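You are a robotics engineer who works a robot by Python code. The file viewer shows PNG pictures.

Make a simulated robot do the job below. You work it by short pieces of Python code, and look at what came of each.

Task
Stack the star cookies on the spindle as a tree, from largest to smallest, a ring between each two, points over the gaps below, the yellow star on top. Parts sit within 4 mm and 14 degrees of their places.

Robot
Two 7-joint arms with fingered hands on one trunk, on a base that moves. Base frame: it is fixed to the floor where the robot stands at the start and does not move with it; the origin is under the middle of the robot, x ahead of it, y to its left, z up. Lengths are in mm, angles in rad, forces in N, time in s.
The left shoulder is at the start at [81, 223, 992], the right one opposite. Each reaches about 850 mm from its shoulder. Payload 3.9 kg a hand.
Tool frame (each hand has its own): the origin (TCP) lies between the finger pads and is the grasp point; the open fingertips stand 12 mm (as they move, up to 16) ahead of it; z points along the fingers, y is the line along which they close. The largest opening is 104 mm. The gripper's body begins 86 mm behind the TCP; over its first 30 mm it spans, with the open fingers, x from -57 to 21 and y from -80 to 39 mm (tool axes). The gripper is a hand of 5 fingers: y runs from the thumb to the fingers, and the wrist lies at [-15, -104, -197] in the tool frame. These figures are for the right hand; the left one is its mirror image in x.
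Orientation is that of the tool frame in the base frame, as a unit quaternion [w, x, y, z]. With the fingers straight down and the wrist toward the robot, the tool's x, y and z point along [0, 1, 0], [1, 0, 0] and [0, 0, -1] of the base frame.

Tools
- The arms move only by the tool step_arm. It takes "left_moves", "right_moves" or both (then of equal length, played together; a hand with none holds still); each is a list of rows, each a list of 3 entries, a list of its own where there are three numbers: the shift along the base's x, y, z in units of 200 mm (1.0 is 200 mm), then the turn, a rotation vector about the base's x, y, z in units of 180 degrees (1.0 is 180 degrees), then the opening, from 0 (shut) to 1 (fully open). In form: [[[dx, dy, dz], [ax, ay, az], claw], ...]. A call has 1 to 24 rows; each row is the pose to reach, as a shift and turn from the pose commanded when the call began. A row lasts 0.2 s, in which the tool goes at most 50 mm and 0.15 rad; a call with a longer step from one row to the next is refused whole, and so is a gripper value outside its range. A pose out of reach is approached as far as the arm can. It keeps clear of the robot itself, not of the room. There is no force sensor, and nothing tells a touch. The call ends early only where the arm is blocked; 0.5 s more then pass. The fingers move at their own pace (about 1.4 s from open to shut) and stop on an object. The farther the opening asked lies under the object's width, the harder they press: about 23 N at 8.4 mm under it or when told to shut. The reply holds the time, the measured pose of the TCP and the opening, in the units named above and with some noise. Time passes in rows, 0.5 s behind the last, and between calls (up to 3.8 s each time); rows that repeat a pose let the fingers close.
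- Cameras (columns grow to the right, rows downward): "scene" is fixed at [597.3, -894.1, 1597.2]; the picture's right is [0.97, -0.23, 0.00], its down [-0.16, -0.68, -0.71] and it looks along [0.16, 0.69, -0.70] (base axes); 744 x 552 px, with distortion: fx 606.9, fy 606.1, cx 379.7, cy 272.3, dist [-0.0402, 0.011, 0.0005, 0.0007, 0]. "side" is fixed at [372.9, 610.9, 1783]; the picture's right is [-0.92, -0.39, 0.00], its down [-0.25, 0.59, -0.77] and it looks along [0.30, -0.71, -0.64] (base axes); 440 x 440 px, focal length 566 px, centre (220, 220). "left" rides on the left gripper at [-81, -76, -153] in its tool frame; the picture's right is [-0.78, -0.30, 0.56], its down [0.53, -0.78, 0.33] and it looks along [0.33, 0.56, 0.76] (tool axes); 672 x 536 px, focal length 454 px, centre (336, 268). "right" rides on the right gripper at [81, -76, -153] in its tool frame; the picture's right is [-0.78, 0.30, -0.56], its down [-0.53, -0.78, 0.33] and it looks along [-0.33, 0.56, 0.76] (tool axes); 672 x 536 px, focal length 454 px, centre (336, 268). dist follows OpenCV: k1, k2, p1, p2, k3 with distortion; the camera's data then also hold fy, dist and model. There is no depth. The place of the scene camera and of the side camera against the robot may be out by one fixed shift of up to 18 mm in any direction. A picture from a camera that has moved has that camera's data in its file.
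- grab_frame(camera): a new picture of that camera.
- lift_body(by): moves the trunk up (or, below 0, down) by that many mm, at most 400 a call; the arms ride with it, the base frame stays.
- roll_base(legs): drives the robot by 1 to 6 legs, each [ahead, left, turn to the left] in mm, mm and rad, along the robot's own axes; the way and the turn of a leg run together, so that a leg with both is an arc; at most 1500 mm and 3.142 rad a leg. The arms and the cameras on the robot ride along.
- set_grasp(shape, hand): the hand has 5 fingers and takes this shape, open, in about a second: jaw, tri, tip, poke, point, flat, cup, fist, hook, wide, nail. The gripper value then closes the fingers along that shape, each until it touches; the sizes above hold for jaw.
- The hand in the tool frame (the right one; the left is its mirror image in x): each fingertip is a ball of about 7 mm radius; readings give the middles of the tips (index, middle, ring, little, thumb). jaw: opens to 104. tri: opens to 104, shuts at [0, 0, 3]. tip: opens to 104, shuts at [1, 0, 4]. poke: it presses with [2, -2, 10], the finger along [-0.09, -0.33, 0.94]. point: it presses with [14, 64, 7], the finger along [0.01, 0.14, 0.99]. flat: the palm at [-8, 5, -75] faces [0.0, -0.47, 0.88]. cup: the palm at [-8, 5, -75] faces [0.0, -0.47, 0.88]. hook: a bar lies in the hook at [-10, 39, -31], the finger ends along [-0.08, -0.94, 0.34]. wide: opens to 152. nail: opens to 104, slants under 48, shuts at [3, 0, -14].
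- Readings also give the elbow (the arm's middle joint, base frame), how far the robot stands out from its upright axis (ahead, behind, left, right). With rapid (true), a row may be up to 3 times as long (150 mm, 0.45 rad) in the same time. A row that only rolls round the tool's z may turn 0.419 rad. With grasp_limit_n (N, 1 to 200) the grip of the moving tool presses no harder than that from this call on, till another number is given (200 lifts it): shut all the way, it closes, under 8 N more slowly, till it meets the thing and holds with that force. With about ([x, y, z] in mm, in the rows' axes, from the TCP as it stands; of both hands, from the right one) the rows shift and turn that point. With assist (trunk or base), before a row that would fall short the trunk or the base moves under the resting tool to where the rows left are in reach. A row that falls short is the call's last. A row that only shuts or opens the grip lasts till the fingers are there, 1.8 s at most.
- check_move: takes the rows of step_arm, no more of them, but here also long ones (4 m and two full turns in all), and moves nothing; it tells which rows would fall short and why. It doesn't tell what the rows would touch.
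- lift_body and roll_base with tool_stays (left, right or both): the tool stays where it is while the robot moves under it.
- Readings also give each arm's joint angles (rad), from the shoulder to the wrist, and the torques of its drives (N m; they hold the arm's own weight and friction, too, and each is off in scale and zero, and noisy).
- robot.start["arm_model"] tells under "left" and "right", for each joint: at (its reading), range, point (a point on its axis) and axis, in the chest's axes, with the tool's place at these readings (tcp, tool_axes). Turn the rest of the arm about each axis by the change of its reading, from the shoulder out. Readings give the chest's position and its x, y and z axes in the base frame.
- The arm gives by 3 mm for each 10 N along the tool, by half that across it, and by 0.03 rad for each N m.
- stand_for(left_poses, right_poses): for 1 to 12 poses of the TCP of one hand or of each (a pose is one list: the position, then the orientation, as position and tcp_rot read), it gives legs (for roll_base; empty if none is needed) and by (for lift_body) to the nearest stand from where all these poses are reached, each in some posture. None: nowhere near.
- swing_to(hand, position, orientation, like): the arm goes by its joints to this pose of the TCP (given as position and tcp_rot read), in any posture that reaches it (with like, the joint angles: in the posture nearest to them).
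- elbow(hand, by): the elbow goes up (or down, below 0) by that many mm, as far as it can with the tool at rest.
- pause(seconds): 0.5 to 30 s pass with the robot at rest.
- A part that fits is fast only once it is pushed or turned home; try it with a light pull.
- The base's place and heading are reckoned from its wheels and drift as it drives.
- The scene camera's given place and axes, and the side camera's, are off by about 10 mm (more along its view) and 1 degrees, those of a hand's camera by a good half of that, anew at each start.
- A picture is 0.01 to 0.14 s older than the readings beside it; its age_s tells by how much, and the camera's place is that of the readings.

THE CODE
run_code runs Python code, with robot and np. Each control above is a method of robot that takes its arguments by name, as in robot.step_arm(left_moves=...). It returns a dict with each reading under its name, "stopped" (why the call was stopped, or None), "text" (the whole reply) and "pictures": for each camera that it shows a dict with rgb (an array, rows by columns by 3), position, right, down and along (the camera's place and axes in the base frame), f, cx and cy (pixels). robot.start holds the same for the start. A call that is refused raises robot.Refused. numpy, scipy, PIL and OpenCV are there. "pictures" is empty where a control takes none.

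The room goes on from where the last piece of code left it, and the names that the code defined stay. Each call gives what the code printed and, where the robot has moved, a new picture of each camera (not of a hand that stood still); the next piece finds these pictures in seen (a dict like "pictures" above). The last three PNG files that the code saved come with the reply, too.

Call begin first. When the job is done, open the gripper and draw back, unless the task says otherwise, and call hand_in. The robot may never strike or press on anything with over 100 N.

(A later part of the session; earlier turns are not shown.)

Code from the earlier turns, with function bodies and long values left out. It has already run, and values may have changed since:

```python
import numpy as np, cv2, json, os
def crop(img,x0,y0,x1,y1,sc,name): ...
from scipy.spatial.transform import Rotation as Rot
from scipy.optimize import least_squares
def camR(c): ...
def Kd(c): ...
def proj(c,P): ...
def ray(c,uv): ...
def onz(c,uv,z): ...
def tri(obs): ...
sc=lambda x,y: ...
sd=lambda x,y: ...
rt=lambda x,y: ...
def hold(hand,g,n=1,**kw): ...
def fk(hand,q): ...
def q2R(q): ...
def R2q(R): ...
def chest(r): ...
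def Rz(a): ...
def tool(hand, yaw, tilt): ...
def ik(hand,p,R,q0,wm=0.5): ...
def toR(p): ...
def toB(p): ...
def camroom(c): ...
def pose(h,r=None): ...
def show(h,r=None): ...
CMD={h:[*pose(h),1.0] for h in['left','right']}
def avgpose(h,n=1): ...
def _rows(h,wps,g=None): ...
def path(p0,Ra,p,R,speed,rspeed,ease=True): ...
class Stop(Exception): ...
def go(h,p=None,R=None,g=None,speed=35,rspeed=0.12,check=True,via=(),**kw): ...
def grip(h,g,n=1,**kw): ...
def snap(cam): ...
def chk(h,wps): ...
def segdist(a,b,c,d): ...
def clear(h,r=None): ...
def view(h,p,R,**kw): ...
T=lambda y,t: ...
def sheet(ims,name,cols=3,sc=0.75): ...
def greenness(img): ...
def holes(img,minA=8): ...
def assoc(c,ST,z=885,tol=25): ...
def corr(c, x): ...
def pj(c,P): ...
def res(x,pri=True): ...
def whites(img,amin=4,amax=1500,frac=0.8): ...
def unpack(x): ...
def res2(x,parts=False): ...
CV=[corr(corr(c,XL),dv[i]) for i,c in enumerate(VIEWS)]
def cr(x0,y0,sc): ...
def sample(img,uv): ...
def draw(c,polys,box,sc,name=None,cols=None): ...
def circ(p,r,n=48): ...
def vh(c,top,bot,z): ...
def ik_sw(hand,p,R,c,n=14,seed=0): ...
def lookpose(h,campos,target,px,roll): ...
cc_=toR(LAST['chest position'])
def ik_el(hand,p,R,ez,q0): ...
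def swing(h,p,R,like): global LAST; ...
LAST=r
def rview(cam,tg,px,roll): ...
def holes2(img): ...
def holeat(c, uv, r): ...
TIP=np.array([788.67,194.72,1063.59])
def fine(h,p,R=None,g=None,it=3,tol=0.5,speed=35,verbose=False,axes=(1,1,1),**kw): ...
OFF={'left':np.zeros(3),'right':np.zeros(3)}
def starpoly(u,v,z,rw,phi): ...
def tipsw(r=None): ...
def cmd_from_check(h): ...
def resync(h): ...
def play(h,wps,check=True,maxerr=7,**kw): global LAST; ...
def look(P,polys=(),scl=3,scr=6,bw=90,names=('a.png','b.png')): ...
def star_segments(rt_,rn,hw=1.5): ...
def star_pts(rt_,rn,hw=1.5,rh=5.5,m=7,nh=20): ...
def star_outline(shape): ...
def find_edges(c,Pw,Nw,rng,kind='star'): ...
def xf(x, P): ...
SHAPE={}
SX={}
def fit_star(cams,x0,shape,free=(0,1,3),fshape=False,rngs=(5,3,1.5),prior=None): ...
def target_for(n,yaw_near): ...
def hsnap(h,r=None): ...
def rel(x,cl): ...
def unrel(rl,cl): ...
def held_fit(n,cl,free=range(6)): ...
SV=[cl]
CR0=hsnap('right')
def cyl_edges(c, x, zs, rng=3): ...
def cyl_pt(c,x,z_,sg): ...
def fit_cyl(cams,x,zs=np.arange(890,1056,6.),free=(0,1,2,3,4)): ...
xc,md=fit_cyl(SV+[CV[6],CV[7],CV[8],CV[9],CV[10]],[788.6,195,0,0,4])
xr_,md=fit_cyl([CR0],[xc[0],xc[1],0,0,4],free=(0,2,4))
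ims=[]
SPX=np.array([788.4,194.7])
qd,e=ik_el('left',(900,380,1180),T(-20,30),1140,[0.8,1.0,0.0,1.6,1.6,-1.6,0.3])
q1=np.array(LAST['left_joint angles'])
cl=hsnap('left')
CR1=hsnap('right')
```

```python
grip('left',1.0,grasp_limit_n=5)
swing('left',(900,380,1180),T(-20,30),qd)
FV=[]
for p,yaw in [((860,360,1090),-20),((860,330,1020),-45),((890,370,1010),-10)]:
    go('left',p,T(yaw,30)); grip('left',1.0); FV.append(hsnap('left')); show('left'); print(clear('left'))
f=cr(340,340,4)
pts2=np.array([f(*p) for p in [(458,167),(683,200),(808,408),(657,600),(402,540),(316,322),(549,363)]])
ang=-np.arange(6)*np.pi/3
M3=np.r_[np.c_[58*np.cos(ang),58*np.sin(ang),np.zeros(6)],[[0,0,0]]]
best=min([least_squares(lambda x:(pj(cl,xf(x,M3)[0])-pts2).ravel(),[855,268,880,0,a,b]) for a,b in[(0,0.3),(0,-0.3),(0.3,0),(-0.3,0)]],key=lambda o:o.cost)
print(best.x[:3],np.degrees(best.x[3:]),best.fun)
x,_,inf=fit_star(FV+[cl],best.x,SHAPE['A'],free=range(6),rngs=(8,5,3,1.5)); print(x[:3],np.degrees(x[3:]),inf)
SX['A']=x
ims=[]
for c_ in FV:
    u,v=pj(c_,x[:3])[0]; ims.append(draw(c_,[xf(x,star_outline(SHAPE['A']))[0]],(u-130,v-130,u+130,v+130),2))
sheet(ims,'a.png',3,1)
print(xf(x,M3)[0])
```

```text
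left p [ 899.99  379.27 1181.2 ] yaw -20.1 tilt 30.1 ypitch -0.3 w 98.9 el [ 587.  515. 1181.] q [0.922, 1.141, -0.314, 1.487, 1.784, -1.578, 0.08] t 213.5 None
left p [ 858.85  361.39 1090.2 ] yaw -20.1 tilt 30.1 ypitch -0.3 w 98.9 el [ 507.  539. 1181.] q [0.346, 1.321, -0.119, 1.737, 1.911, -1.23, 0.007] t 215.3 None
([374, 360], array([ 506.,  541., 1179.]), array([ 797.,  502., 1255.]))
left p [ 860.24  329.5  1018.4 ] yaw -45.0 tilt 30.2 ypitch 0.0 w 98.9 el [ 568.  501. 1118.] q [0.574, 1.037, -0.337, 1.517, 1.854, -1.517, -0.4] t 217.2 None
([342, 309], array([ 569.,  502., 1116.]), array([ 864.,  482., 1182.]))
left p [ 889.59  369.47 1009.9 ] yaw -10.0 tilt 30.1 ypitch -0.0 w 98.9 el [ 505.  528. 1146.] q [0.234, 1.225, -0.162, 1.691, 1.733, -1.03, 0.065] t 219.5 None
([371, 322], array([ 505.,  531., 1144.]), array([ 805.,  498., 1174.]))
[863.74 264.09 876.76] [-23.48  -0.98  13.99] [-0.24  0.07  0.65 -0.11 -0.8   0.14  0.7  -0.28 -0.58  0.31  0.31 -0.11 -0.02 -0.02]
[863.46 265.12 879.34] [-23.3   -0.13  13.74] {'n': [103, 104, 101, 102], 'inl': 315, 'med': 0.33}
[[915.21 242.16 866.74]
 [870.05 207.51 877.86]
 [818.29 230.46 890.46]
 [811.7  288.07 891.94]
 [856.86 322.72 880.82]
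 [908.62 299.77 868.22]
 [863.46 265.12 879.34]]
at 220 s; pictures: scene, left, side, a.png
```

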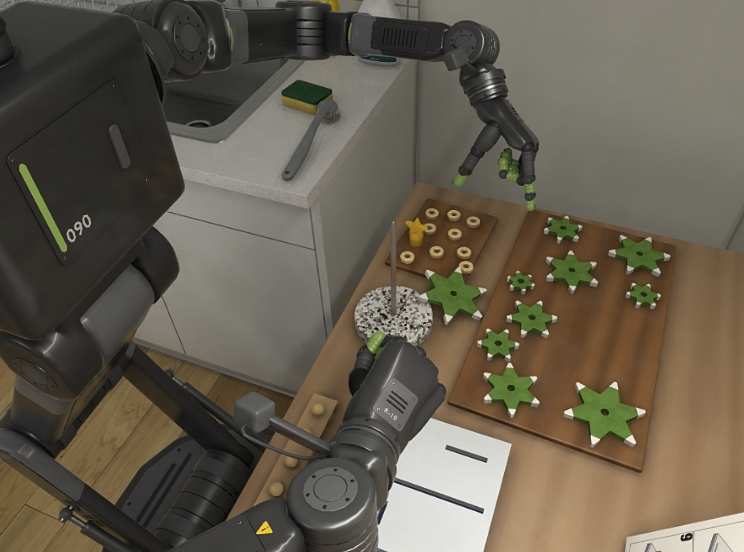

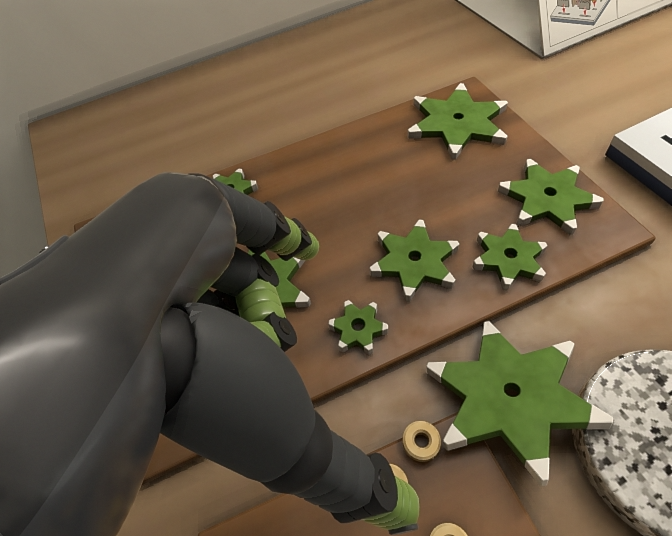

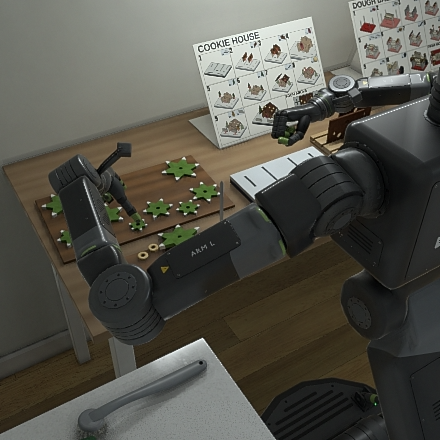

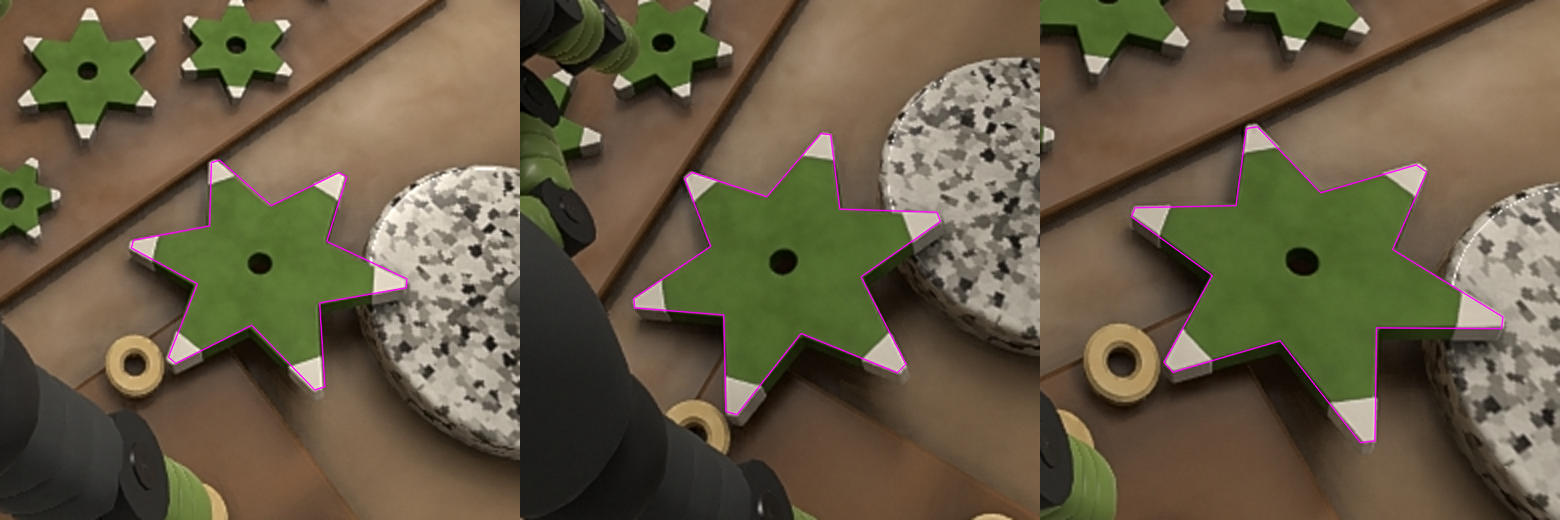

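```python
n='A'
def tilted_target(x,yaw_near,depth):
    Rt=Rot.from_rotvec([x[4],x[5],0]).as_matrix()
    ph=np.degrees(x[3])+30; yaw=ph+60*np.round((yaw_near-ph)/60); R=Rt@T(yaw,30)
    return x[:3]-depth*Rt[:,2]-R@np.array([0,0.3,3.7]),R,Rt[:,2]
tg,R,nz=tilted_target(SX['A'],-53,2.0)
go('left',tg+nz*90,R,g=0.77); show('left'); print(clear('left'))
fine('left',tg+nz*25,R,speed=20); show('left')
cl=hsnap('left'); x,_,inf=fit_star([cl],SX['A'],SHAPE['A'],free=range(6),prior=[2,2,1,.03,.02,.02]); print(x[:3],np.degrees(x[3:]),inf)
print(tipsw())
cl,c=look(x[:3],[xf(x,star_outline(SHAPE[n]))[0]],bw=110,scr=5)
```

```text
left p [888.29 266.87 966.3 ] yaw -54.0 tilt 40.7 ypitch -8.4 w 83.1 el [ 652.  438. 1091.] q [0.803, 0.742, -0.56, 1.183, 1.735, -1.709, -0.414] t 222.5 None
([272, 237], array([ 651.,  437., 1091.]), array([ 952.,  420., 1120.]))
left p [872.28 267.89 905.3 ] yaw -54.0 tilt 40.7 ypitch -8.4 w 83.1 el [ 628.  432. 1074.] q [0.696, 0.735, -0.586, 1.152, 1.719, -1.616, -0.524] t 225.7 None
[863.08 266.03 879.95] [-23.05  -0.16  13.67] {'n': [70], 'inl': 69, 'med': 0.26}
[[896.8  228.74 895.6 ]
 [841.39 305.78 910.14]]
at 226 s; pictures: scene, left, side, a.png, b.png
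```

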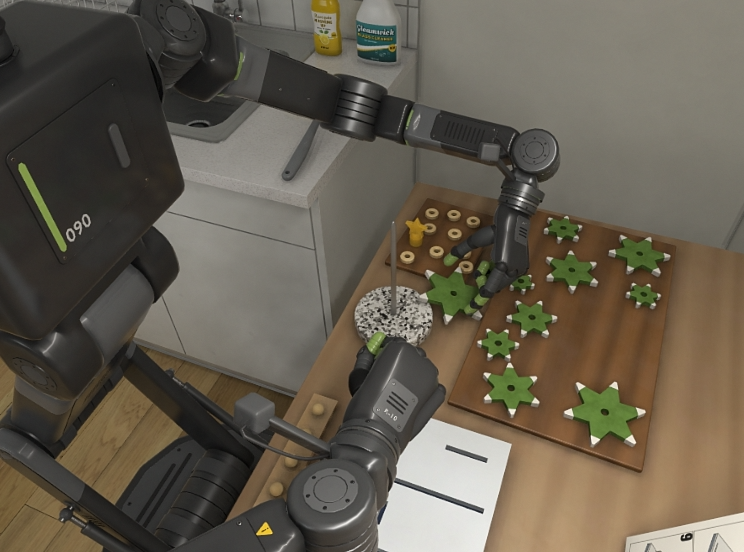

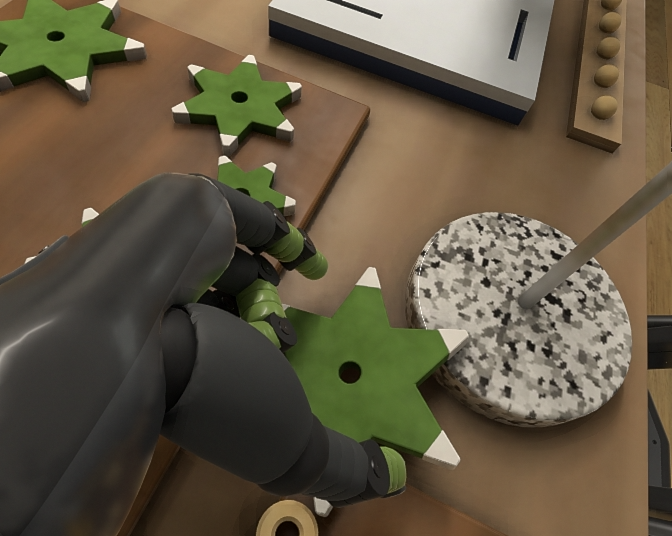

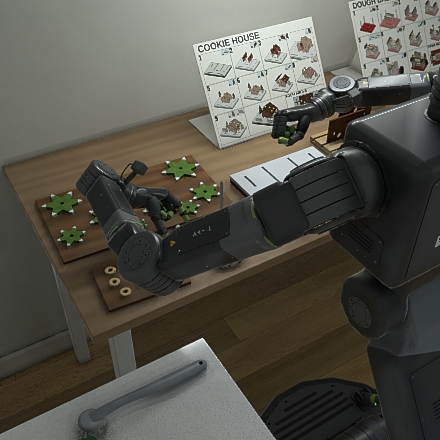

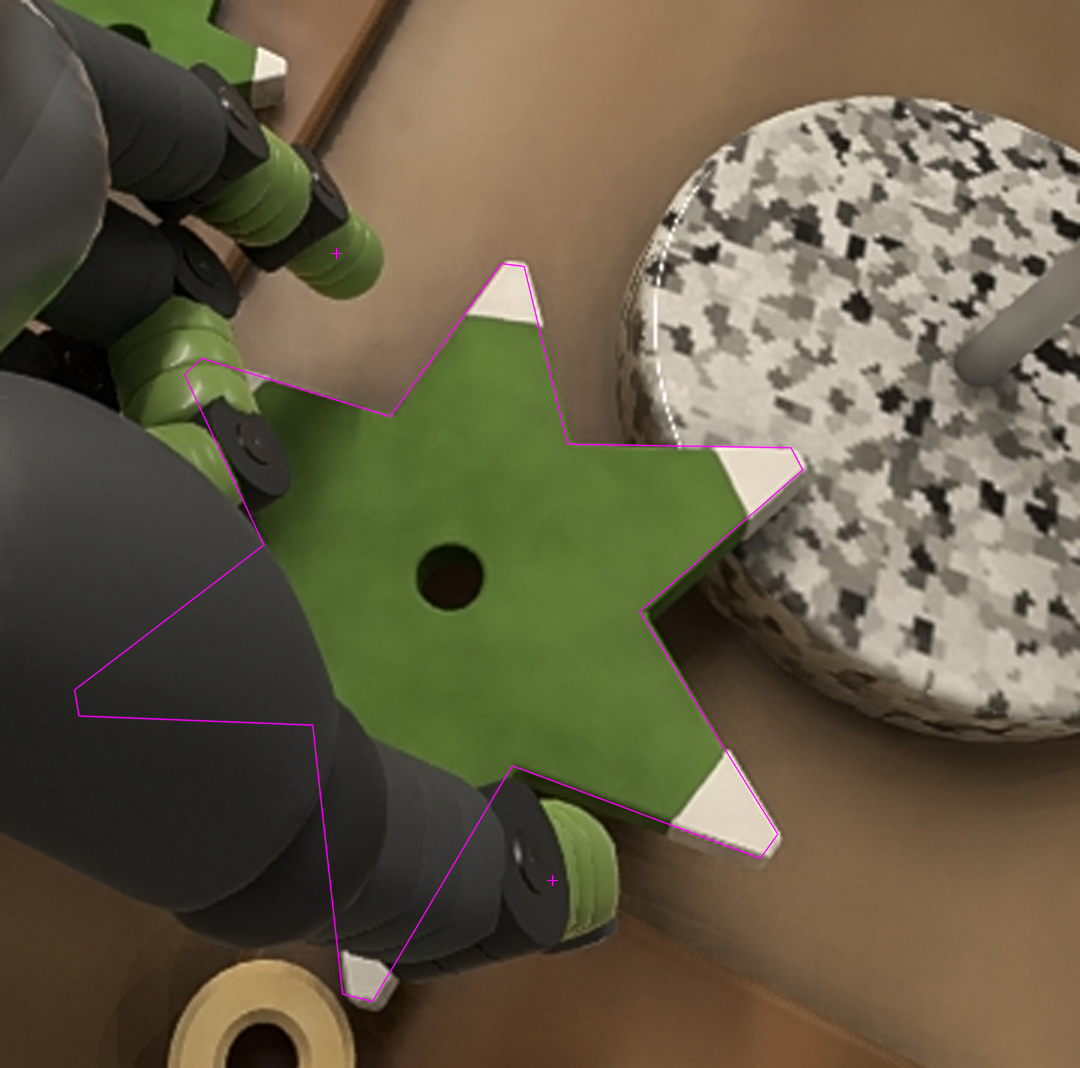

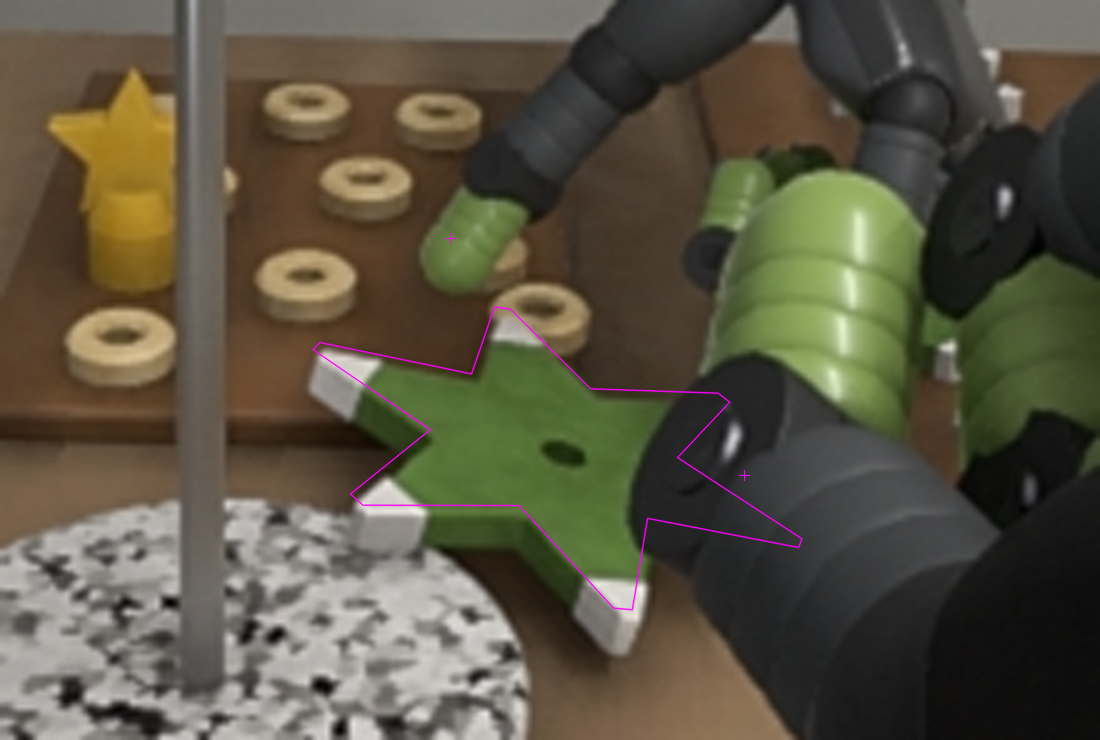

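```python
SX['A'][:2]=(SX['A'][:2]+x[:2])/2
tg,R,nz=tilted_target(SX['A'],-53,2.0); tg=tg-R@np.array([0,1.2,0])
fine('left',tg+nz*10,R,speed=8,it=1)
print(fine('left',tg,R,speed=5,it=1)); show('left'); print(tipsw())
cl=hsnap('left'); x,_,inf=fit_star([cl],SX['A'],SHAPE['A'],free=range(6),prior=[2,2,1,.03,.02,.02]); print('before',x[:3],np.degrees(x[3:]),inf,rel(x,cl)[0])
grip('left',0.0,2,grasp_limit_n=5); show('left'); print(LAST['left_fingertips'])
cl=hsnap('left'); x,_,inf=fit_star([cl],x,SHAPE['A'],free=range(6),rngs=(7,4,2.5,1.5)); print('closed',x[:3],np.degrees(x[3:]),inf,rel(x,cl)[0]); HELD=rel(x,cl)
go('left',CMD['left'][0]+[0,0,22],speed=6); show('left')
cl=hsnap('left'); x,inf=held_fit('A',cl); print('lifted',x[:3],np.degrees(x[3:]),inf,rel(x,cl)[0]); HELD=rel(x,cl)
cl,c=look(x[:3],[xf(x,star_outline(SHAPE[n]))[0]],bw=110,scr=5)
```

```text
[-0.04  1.38  2.67]
left p [864.17 266.51 877.7 ] yaw -53.9 tilt 40.7 ypitch -8.1 w 83.5 el [ 622.  430. 1061.] q [0.651, 0.726, -0.586, 1.133, 1.709, -1.583, -0.572] t 229.0 None
[[888.76 227.37 868.17]
 [833.21 304.37 882.36]]
before [863.79 265.16 879.97] [-23.06  -0.36  13.26] {'n': [64], 'inl': 64, 'med': 0.29} [-2.02  0.93 -0.68]
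left p [861.95 266.58 877.4 ] yaw -53.9 tilt 40.8 ypitch -8.2 w 62.5 el [ 622.  430. 1061.] q [0.651, 0.726, -0.588, 1.133, 1.707, -1.583, -0.572] t 230.7 None
[[0.0, 35.9, 4.8], [9.0, -3.2, -50.0], [24.9, -7.1, -56.8], [35.6, -8.0, -64.3], [0.1, -40.1, 2.8]]
closed [861.55 266.41 879.8 ] [-23.99  -0.22  13.56] {'n': [64], 'inl': 57, 'med': 0.26} [-2.11 -0.68 -0.66]
left p [862.69 266.72 901.1 ] yaw -53.9 tilt 40.8 ypitch -8.2 w 62.6 el [ 625.  436. 1070.] q [0.665, 0.749, -0.572, 1.185, 1.721, -1.607, -0.52] t 232.3 None
lifted [862.06 266.78 903.02] [-23.48  -0.72  14.88] {'n': [63], 'inl': 55, 'med': 0.32} [-1.95 -0.44 -0.58]
at 232 s; pictures: scene, left, side, a.png, b.png
```

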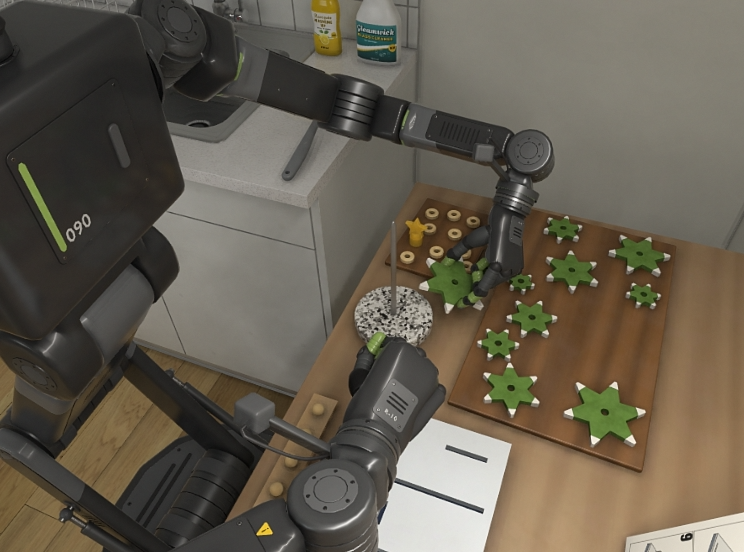

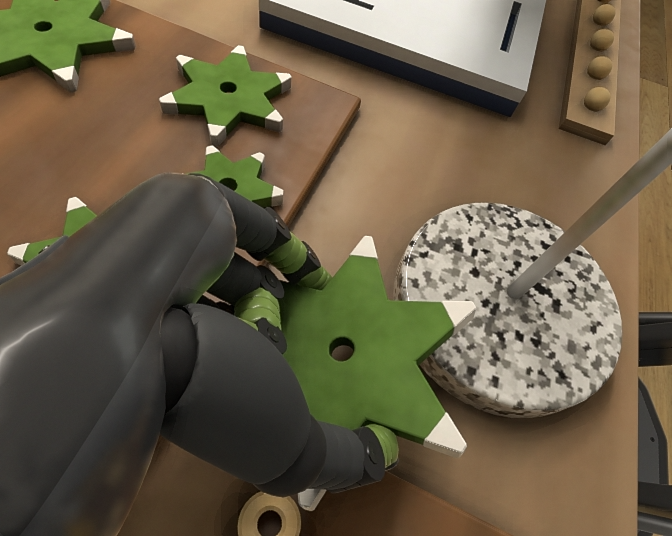

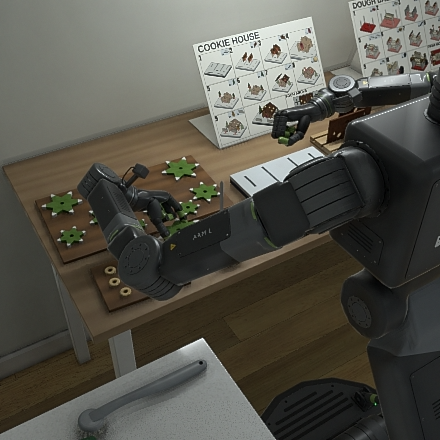

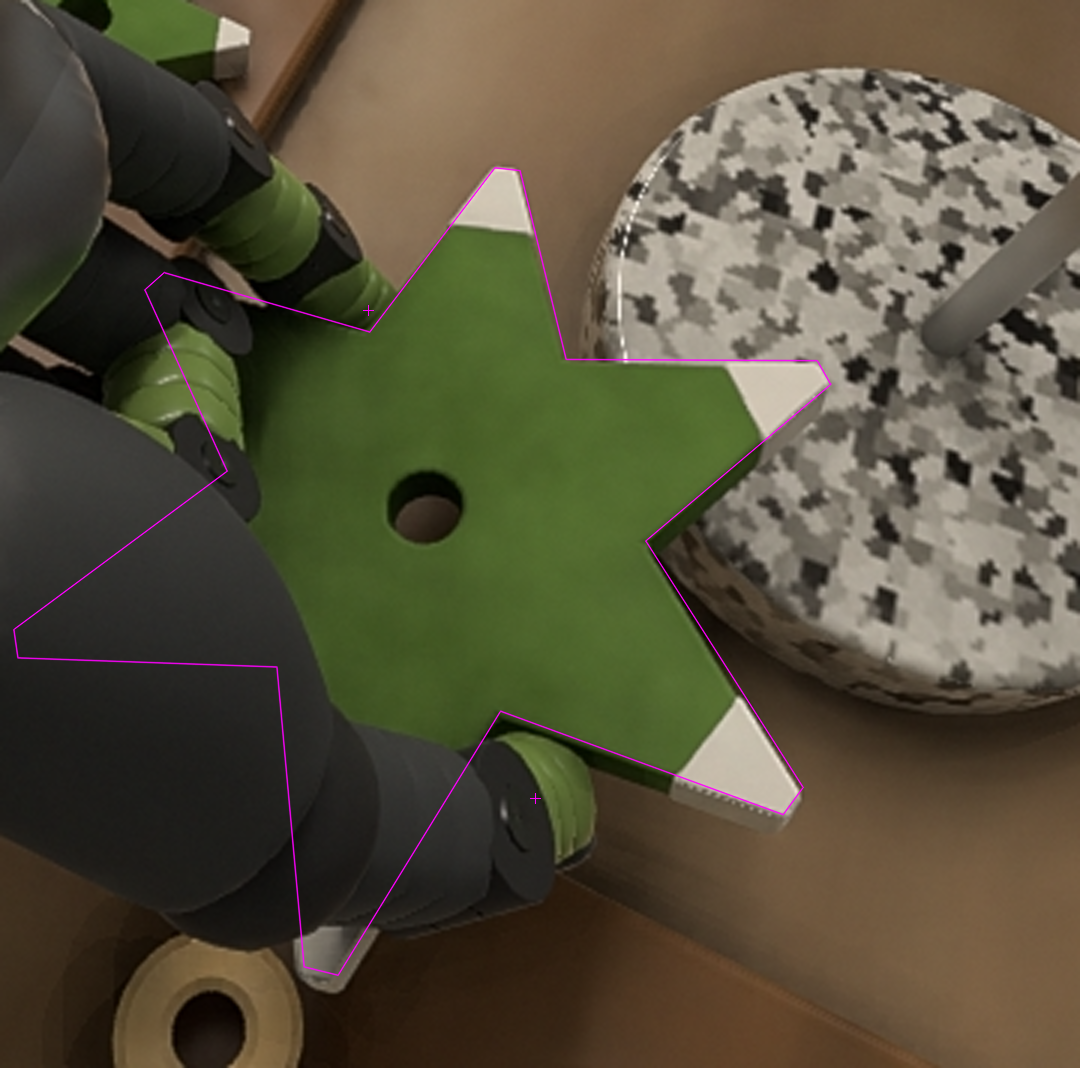

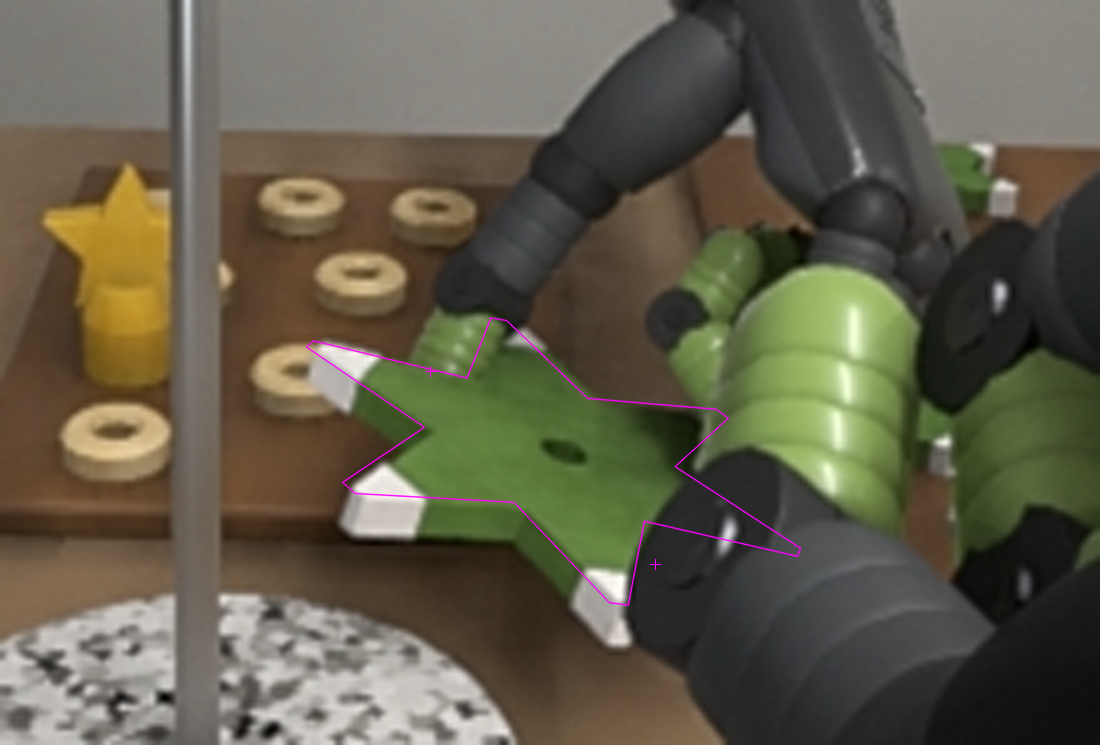

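```python
LOG=[]
def meas(h='left'):
    c=hsnap(h); LOG.append((LAST['time_s'],CMD[h][0].copy(),c['tcp'][0].copy(),LAST[h+'_joint angles'])); return c
def level_R(HELD,phi_deg,yaw_near):
    # tool orientation that holds the part level with its points at phi (mod 60)
    R=HELD[1].T; yaw=np.degrees(np.arctan2(R[1,1],R[0,1]))
    k=np.round((yaw_near-yaw-phi_deg)/60)
    return Rz(np.radians(phi_deg+60*k))@R
def steps(zs,R,xy,gain=0.8,speed=10,cb=None,verbose=True):
    """part's top centre goes down the vertical through xy; lateral error is fed back step by step"""
    for z_ in zs:
        p=np.r_[xy(z_) if callable(xy) else xy,z_]-R@HELD[0]
        go('left',p+OFF['left'],R,speed=speed)
        c=meas(); pm,Rm=c['tcp']; e=(p+R@HELD[0])-(pm+Rm@HELD[0])
        OFF['left']=np.clip(OFF['left']+gain*e*[1,1,0.5],-5,5)
        msg=cb(c) if cb else ''
        if verbose: print('z %.1f err'%z_,e,'w',LAST['left_width'],msg)
    return c,e
def cb_star(c):
    x,inf=held_fit(n,c); rl=rel(x,c)
    return f"rel {rl[0]-HELD[0]} ang {np.degrees(x[3:])} inl {inf['inl']}"
OFF['left']=np.zeros(3)
R=level_R(HELD,30,-60); print(R)
go('left',(875,275,960),R,speed=15,rspeed=0.06)
go('left',(860,262,1120),R,speed=30); show('left')
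cl=meas(); x,inf=held_fit('A',cl); print(x[:3],np.degrees(x[3:]),inf,rel(x,cl)[0]); HELD=rel(x,cl)
R=level_R(HELD,30,-60)
cl,e=steps([1120,1104,1093,1085,1080],R,SPX,speed=25,cb=cb_star); show('left')
cr_=hsnap('right'); x,inf=held_fit('A',cl)
draw(cr_,[np.array([x[:3],x[:3]-[0,0,40]]),xf(x,star_outline(SHAPE[n]))[0]],(120,90,340,250),5,'a.png')
```

```text
[[ 0.75  0.51 -0.42]
 [ 0.44 -0.86 -0.25]
 [-0.48  0.   -0.88]]
left p [ 860.41  263.13 1119.6 ] yaw -59.7 tilt 29.0 ypitch -0.1 w 61.0 el [ 641.  471. 1140.] q [0.925, 0.887, -0.45, 1.552, 1.878, -1.765, -0.269] t 236.3 None
[ 859.04  262.12 1121.86] [-30.81   0.19   1.18] {'n': [61], 'inl': 41, 'med': 0.39} [-2.74 -0.42 -1.76]
z 1120.0 err [-0.76  0.48 -0.65] w 61.0 rel [-0.11 -0.15 -0.29] ang [-29.93   0.3    0.51] inl 48
z 1104.0 err [-1.    1.05 -0.89] w 61.0 rel [-0.07 -0.16 -0.25] ang [-29.9    0.09   0.68] inl 49
z 1093.0 err [-0.16 -0.77  0.5 ] w 61.0 rel [ 0.  -0.1 -0.1] ang [-29.92   0.03   0.67] inl 48
z 1085.0 err [ 1.23 -0.68 -1.3 ] w 61.0 rel [ 0.03 -0.09 -0.09] ang [-29.87  -0.05   0.59] inl 49
z 1080.0 err [-0.15  1.07 -0.45] w 61.0 rel [ 0.01 -0.13 -0.16] ang [-29.93   0.12   0.83] inl 49
left p [ 790.24  194.62 1077.5 ] yaw -58.8 tilt 28.4 ypitch 0.4 w 61.0 el [ 596.  484. 1114.] q [0.665, 0.955, -0.408, 1.958, 1.843, -1.524, -0.091] t 240.3 None
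at 240 s; pictures: scene, left, side, a.png
```

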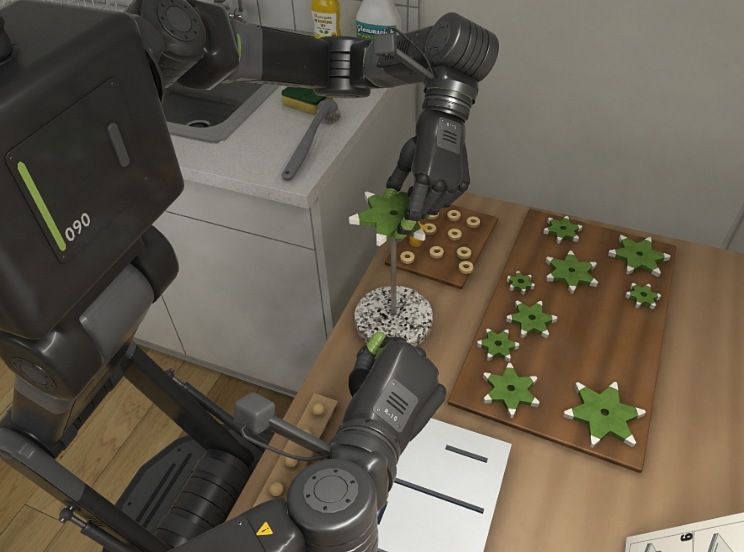

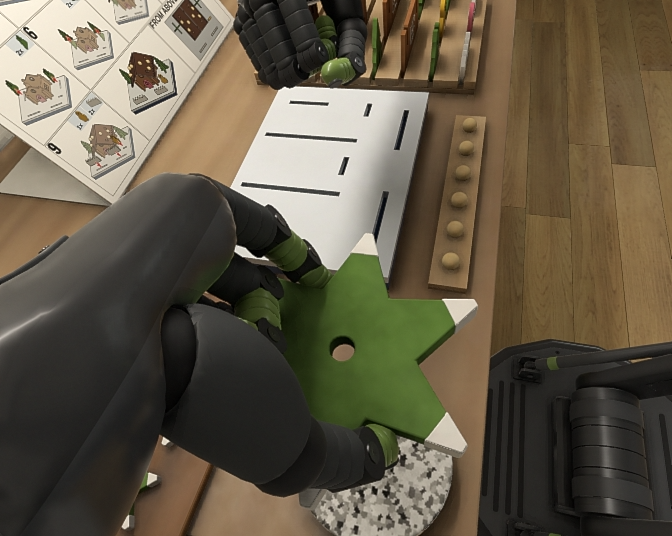

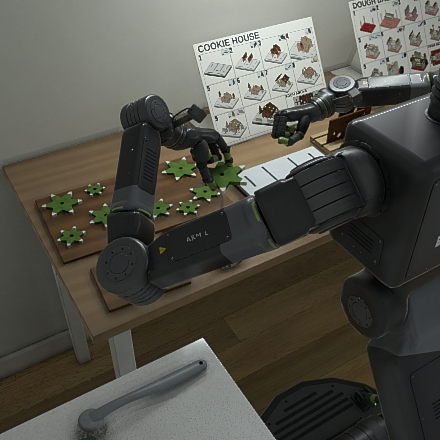

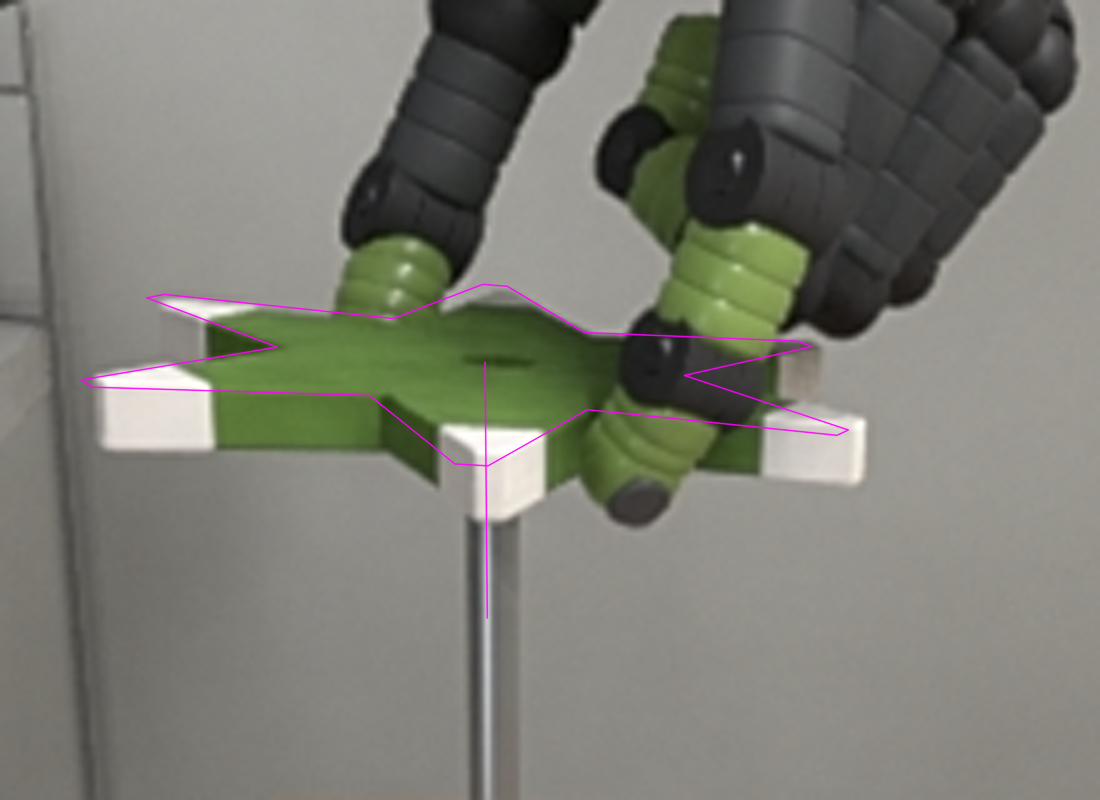

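```python
x_l=x.copy()
xr2,_,inf=fit_star([cr_],x_l+[2,0,0,0,-0.05,0],SHAPE['A'],free=(0,2,3,4,5),rngs=(4,2.5,1.5)); print('right only',xr2[:3],np.degrees(xr2[3:]),inf)
x3=x_l.copy(); x3[4:]=xr2[4:]
xl2,_,inf=fit_star([cl],x3,SHAPE['A'],free=(0,1,2,3),rngs=(4,2.5,1.5)); print('left, tilt fixed',xl2[:3],np.degrees(xl2[3:]),inf)
xl3,_,inf=fit_star([cl],xl2,SHAPE['A'],free=range(6),rngs=(2.5,1.5)); print('left free',xl3[:3],np.degrees(xl3[3:]),inf)
print('left first',x_l[:3],np.degrees(x_l[3:]))
draw(cr_,[xf(xr2,star_outline(SHAPE[n]))[0]],(120,130,340,210),6,'a.png')
def hole_c(x,r=5.08): return xf(x,circ((0,0,0),r))[0]
i1=draw(cl,[xf(x_l,star_outline(SHAPE[n]))[0],hole_c(x_l)],(270,220,490,520),3.6)
i2=draw(cl,[xf(xl2,star_outline(SHAPE[n]))[0],hole_c(xl2)],(270,220,490,520),3.6)
sheet([i1,i2],'b.png',2,1)
for l in LOG: print(l[0],l[1],l[2]-l[1],l[3])
```

```text
right only [ 790.4   193.78 1080.57] [-29.65  -1.62   0.71] {'n': [60], 'inl': 54, 'med': 0.15}
left, tilt fixed [ 788.52  193.37 1078.9 ] [-29.67  -1.62   0.71] {'n': [61], 'inl': 44, 'med': 0.38}
left free [ 788.59  193.74 1080.48] [-29.93   0.1    0.87] {'n': [61], 'inl': 49, 'med': 0.21}
left first [ 788.56  193.78 1080.58] [-29.93   0.12   0.83]
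236.3 [ 860.  262. 1120.] [ 0.57  0.53 -1.01] [0.925, 0.887, -0.45, 1.552, 1.878, -1.765, -0.269]
238.0 [ 789.99  195.13 1117.16] [ 0.75 -0.47  0.65] [0.773, 0.946, -0.401, 1.957, 1.892, -1.585, -0.01]
238.6 [ 789.38  195.52 1100.9 ] [ 1.59 -1.43  1.14] [0.728, 0.949, -0.403, 1.958, 1.874, -1.56, -0.044]
239.3 [ 788.58  196.36 1089.55] [ 1.56 -0.45  0.11] [0.695, 0.956, -0.403, 1.96, 1.861, -1.543, -0.068]
239.8 [ 788.45  195.74 1081.75] [0.3  0.08 1.71] [0.672, 0.958, -0.403, 1.965, 1.852, -1.529, -0.08]
240.3 [ 789.43  195.19 1076.23] [ 0.69 -1.12  1.37] [0.665, 0.955, -0.408, 1.958, 1.843, -1.524, -0.091]
at 240 s; pictures: a.png, b.png
```

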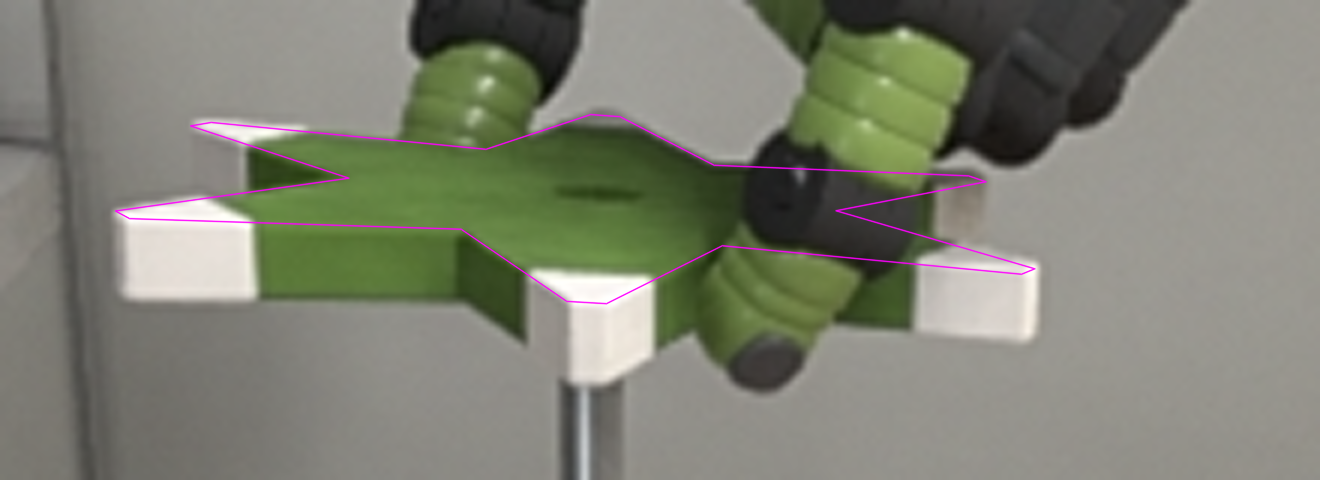

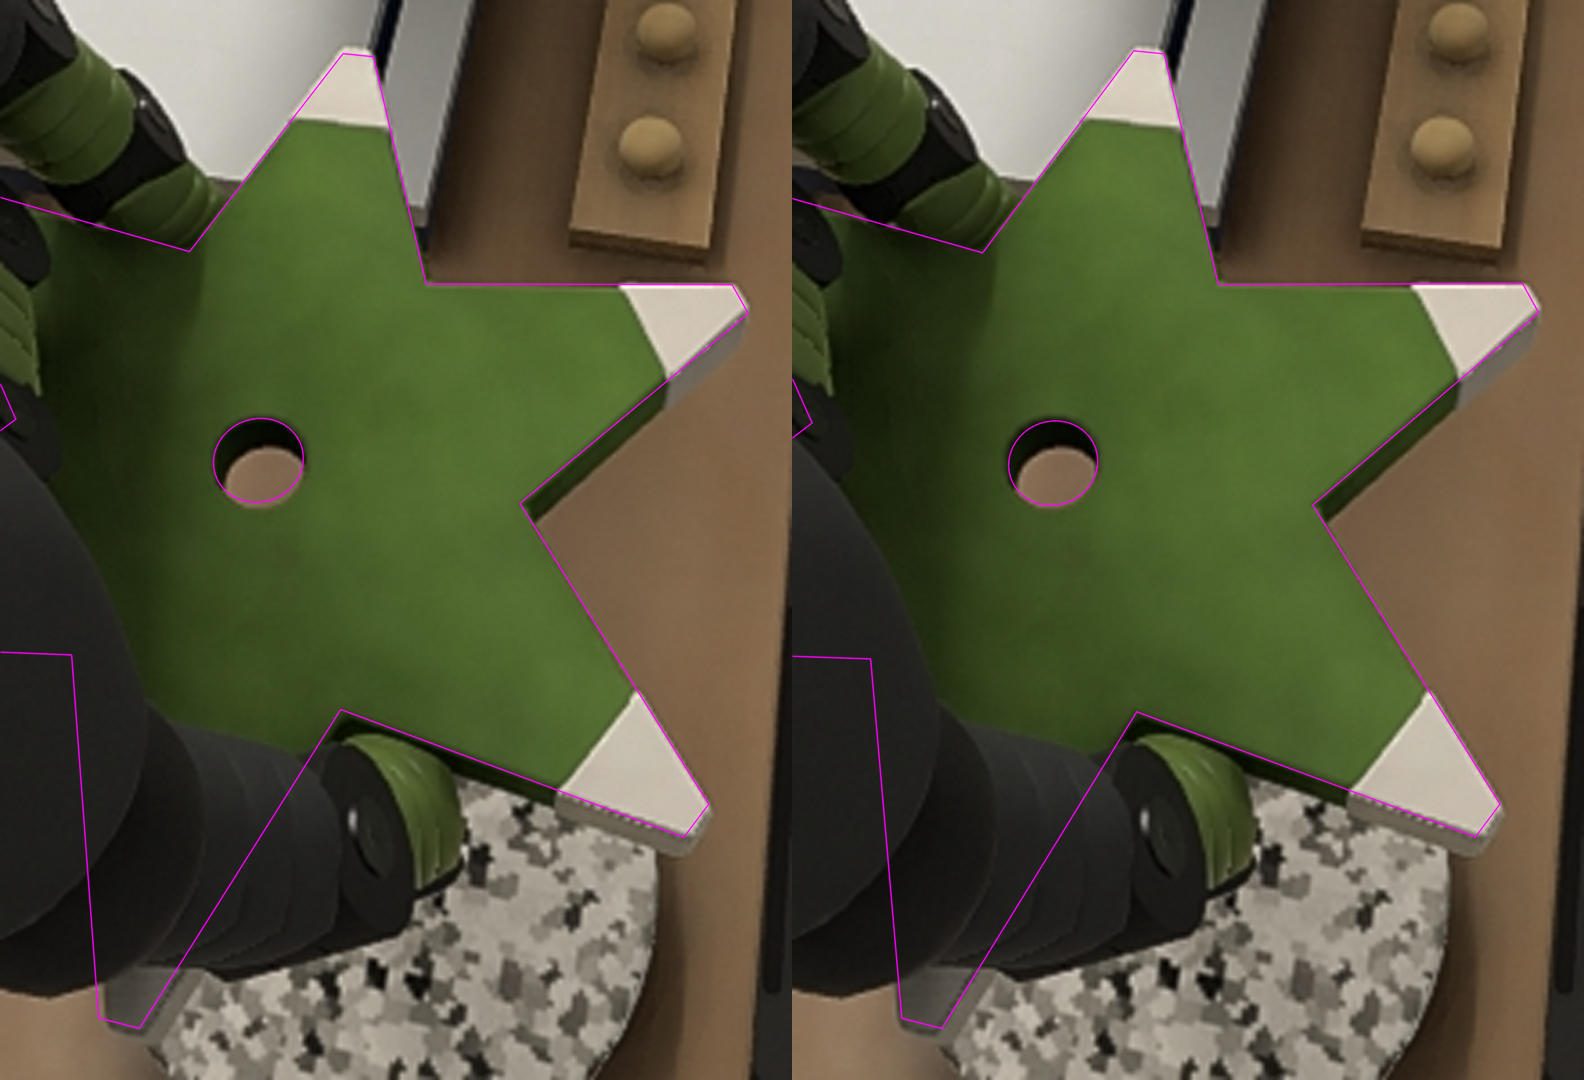

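```python
cl,e=steps([1073,1066,1058,1046],R,SPX,speed=5,gain=0.4,cb=cb_star); show('left')
cr_=hsnap('right')
sheet([cr_['rgb'][130:270,140:320],cl['rgb'][280:420,260:440]],'a.png',2,4.2)
```

```text
z 1073.0 err [-0.05  0.3   0.12] w 61.0 rel [ 0.03 -0.14 -0.13] ang [-29.82   0.1    0.47] inl 50
z 1066.0 err [ 0.3  -0.5   0.25] w 60.8 rel [0.07 0.05 0.18] ang [-29.67  -0.14   0.09] inl 55
z 1058.0 err [ 0.49 -0.96  0.18] w 60.8 rel [0.57 0.31 1.58] ang [-29.37  -2.04   0.88] inl 49
z 1046.0 err [1.09 0.25 0.29] w 60.6 rel [0.42 0.09 0.92] ang [-29.32  -1.53   0.99] inl 46
left p [ 789.07  194.91 1043.1 ] yaw -58.8 tilt 28.1 ypitch 0.4 w 60.6 el [ 581.  486. 1100.] q [0.576, 0.96, -0.415, 1.955, 1.803, -1.473, -0.161] t 245.2 None
at 245 s; pictures: scene, left, side, a.png
```

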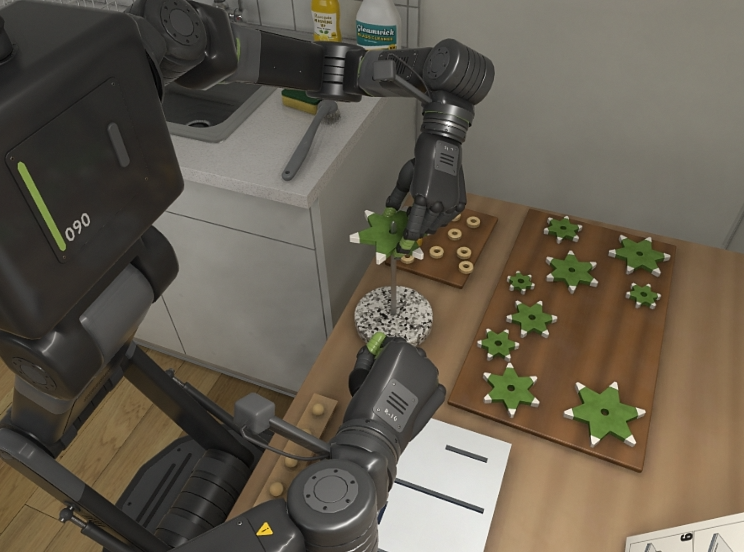

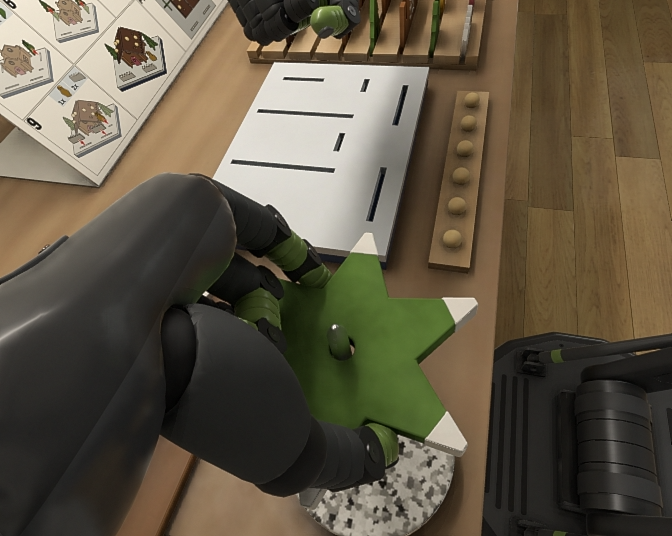

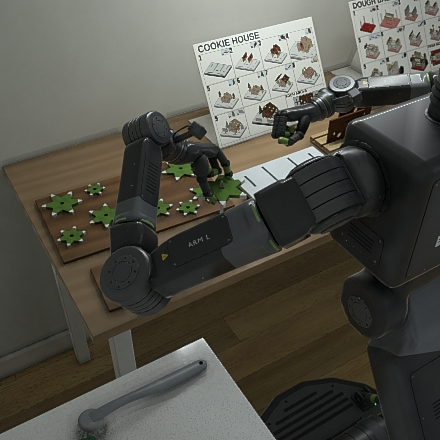

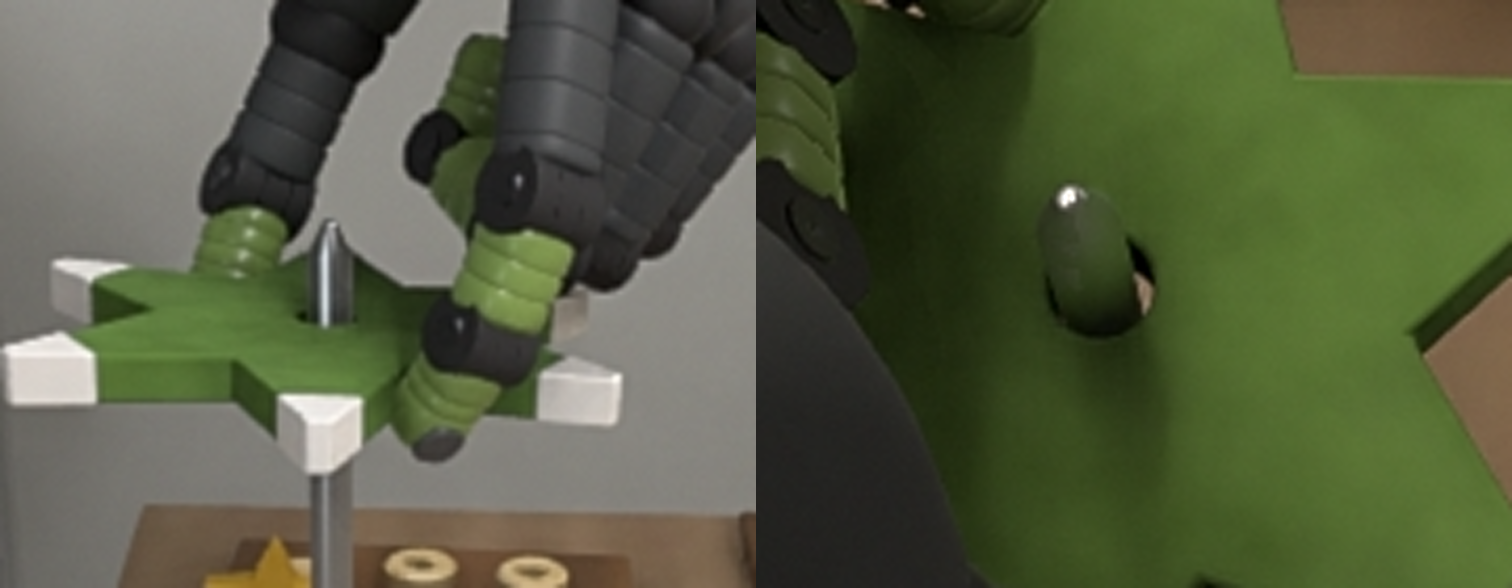

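```python
SPLINE=lambda z_:SPX+np.array([0,1.0])*(1060-z_)/180
def tip_px(img=None):
    g=snap('right')['rgb'][175:215,200:240].astype(float).mean(2)
    return g
def cb2(c): return cb_star(c)+f" el {toR(LAST['left_elbow']).round()}"
cl,e=steps([1025,1000,975,950],R,SPLINE,speed=10,gain=0.5,cb=cb2); show('left')
cr_=hsnap('right')
sheet([cr_['rgb'][130:450,120:380],CR1['rgb'][130:450,120:380]],'a.png',2,3)
```

```text
z 1025.0 err [-0.99 -0.06  0.42] w 60.6 rel [-0.21 -0.23 -0.67] ang [-29.84  -0.14   2.02] inl 38 el [ 573.  482. 1091.]
z 1000.0 err [-0.03 -1.01  0.07] w 59.9 rel [-0.27  0.54  0.12] ang [-29.6   -0.93   2.05] inl 34 el [ 569.  483. 1089.]
z 975.0 err [0.67 0.13 1.17] w 60.1 rel [0.41 0.28 1.2 ] ang [-29.4   -1.96   2.61] inl 35 el [ 561.  476. 1076.]
z 950.0 err [-0.01 -0.68 -0.8 ] w 60.1 rel [-0.21  0.19 -0.41] ang [-29.67  -0.61   2.98] inl 38 el [ 560.  476. 1073.]
left p [790.84 195.87 948.6 ] yaw -58.8 tilt 28.4 ypitch 0.5 w 60.1 el [ 560.  476. 1073.] q [0.403, 0.916, -0.468, 1.857, 1.693, -1.351, -0.356] t 250.6 None
at 251 s; pictures: scene, left, side, a.png
```

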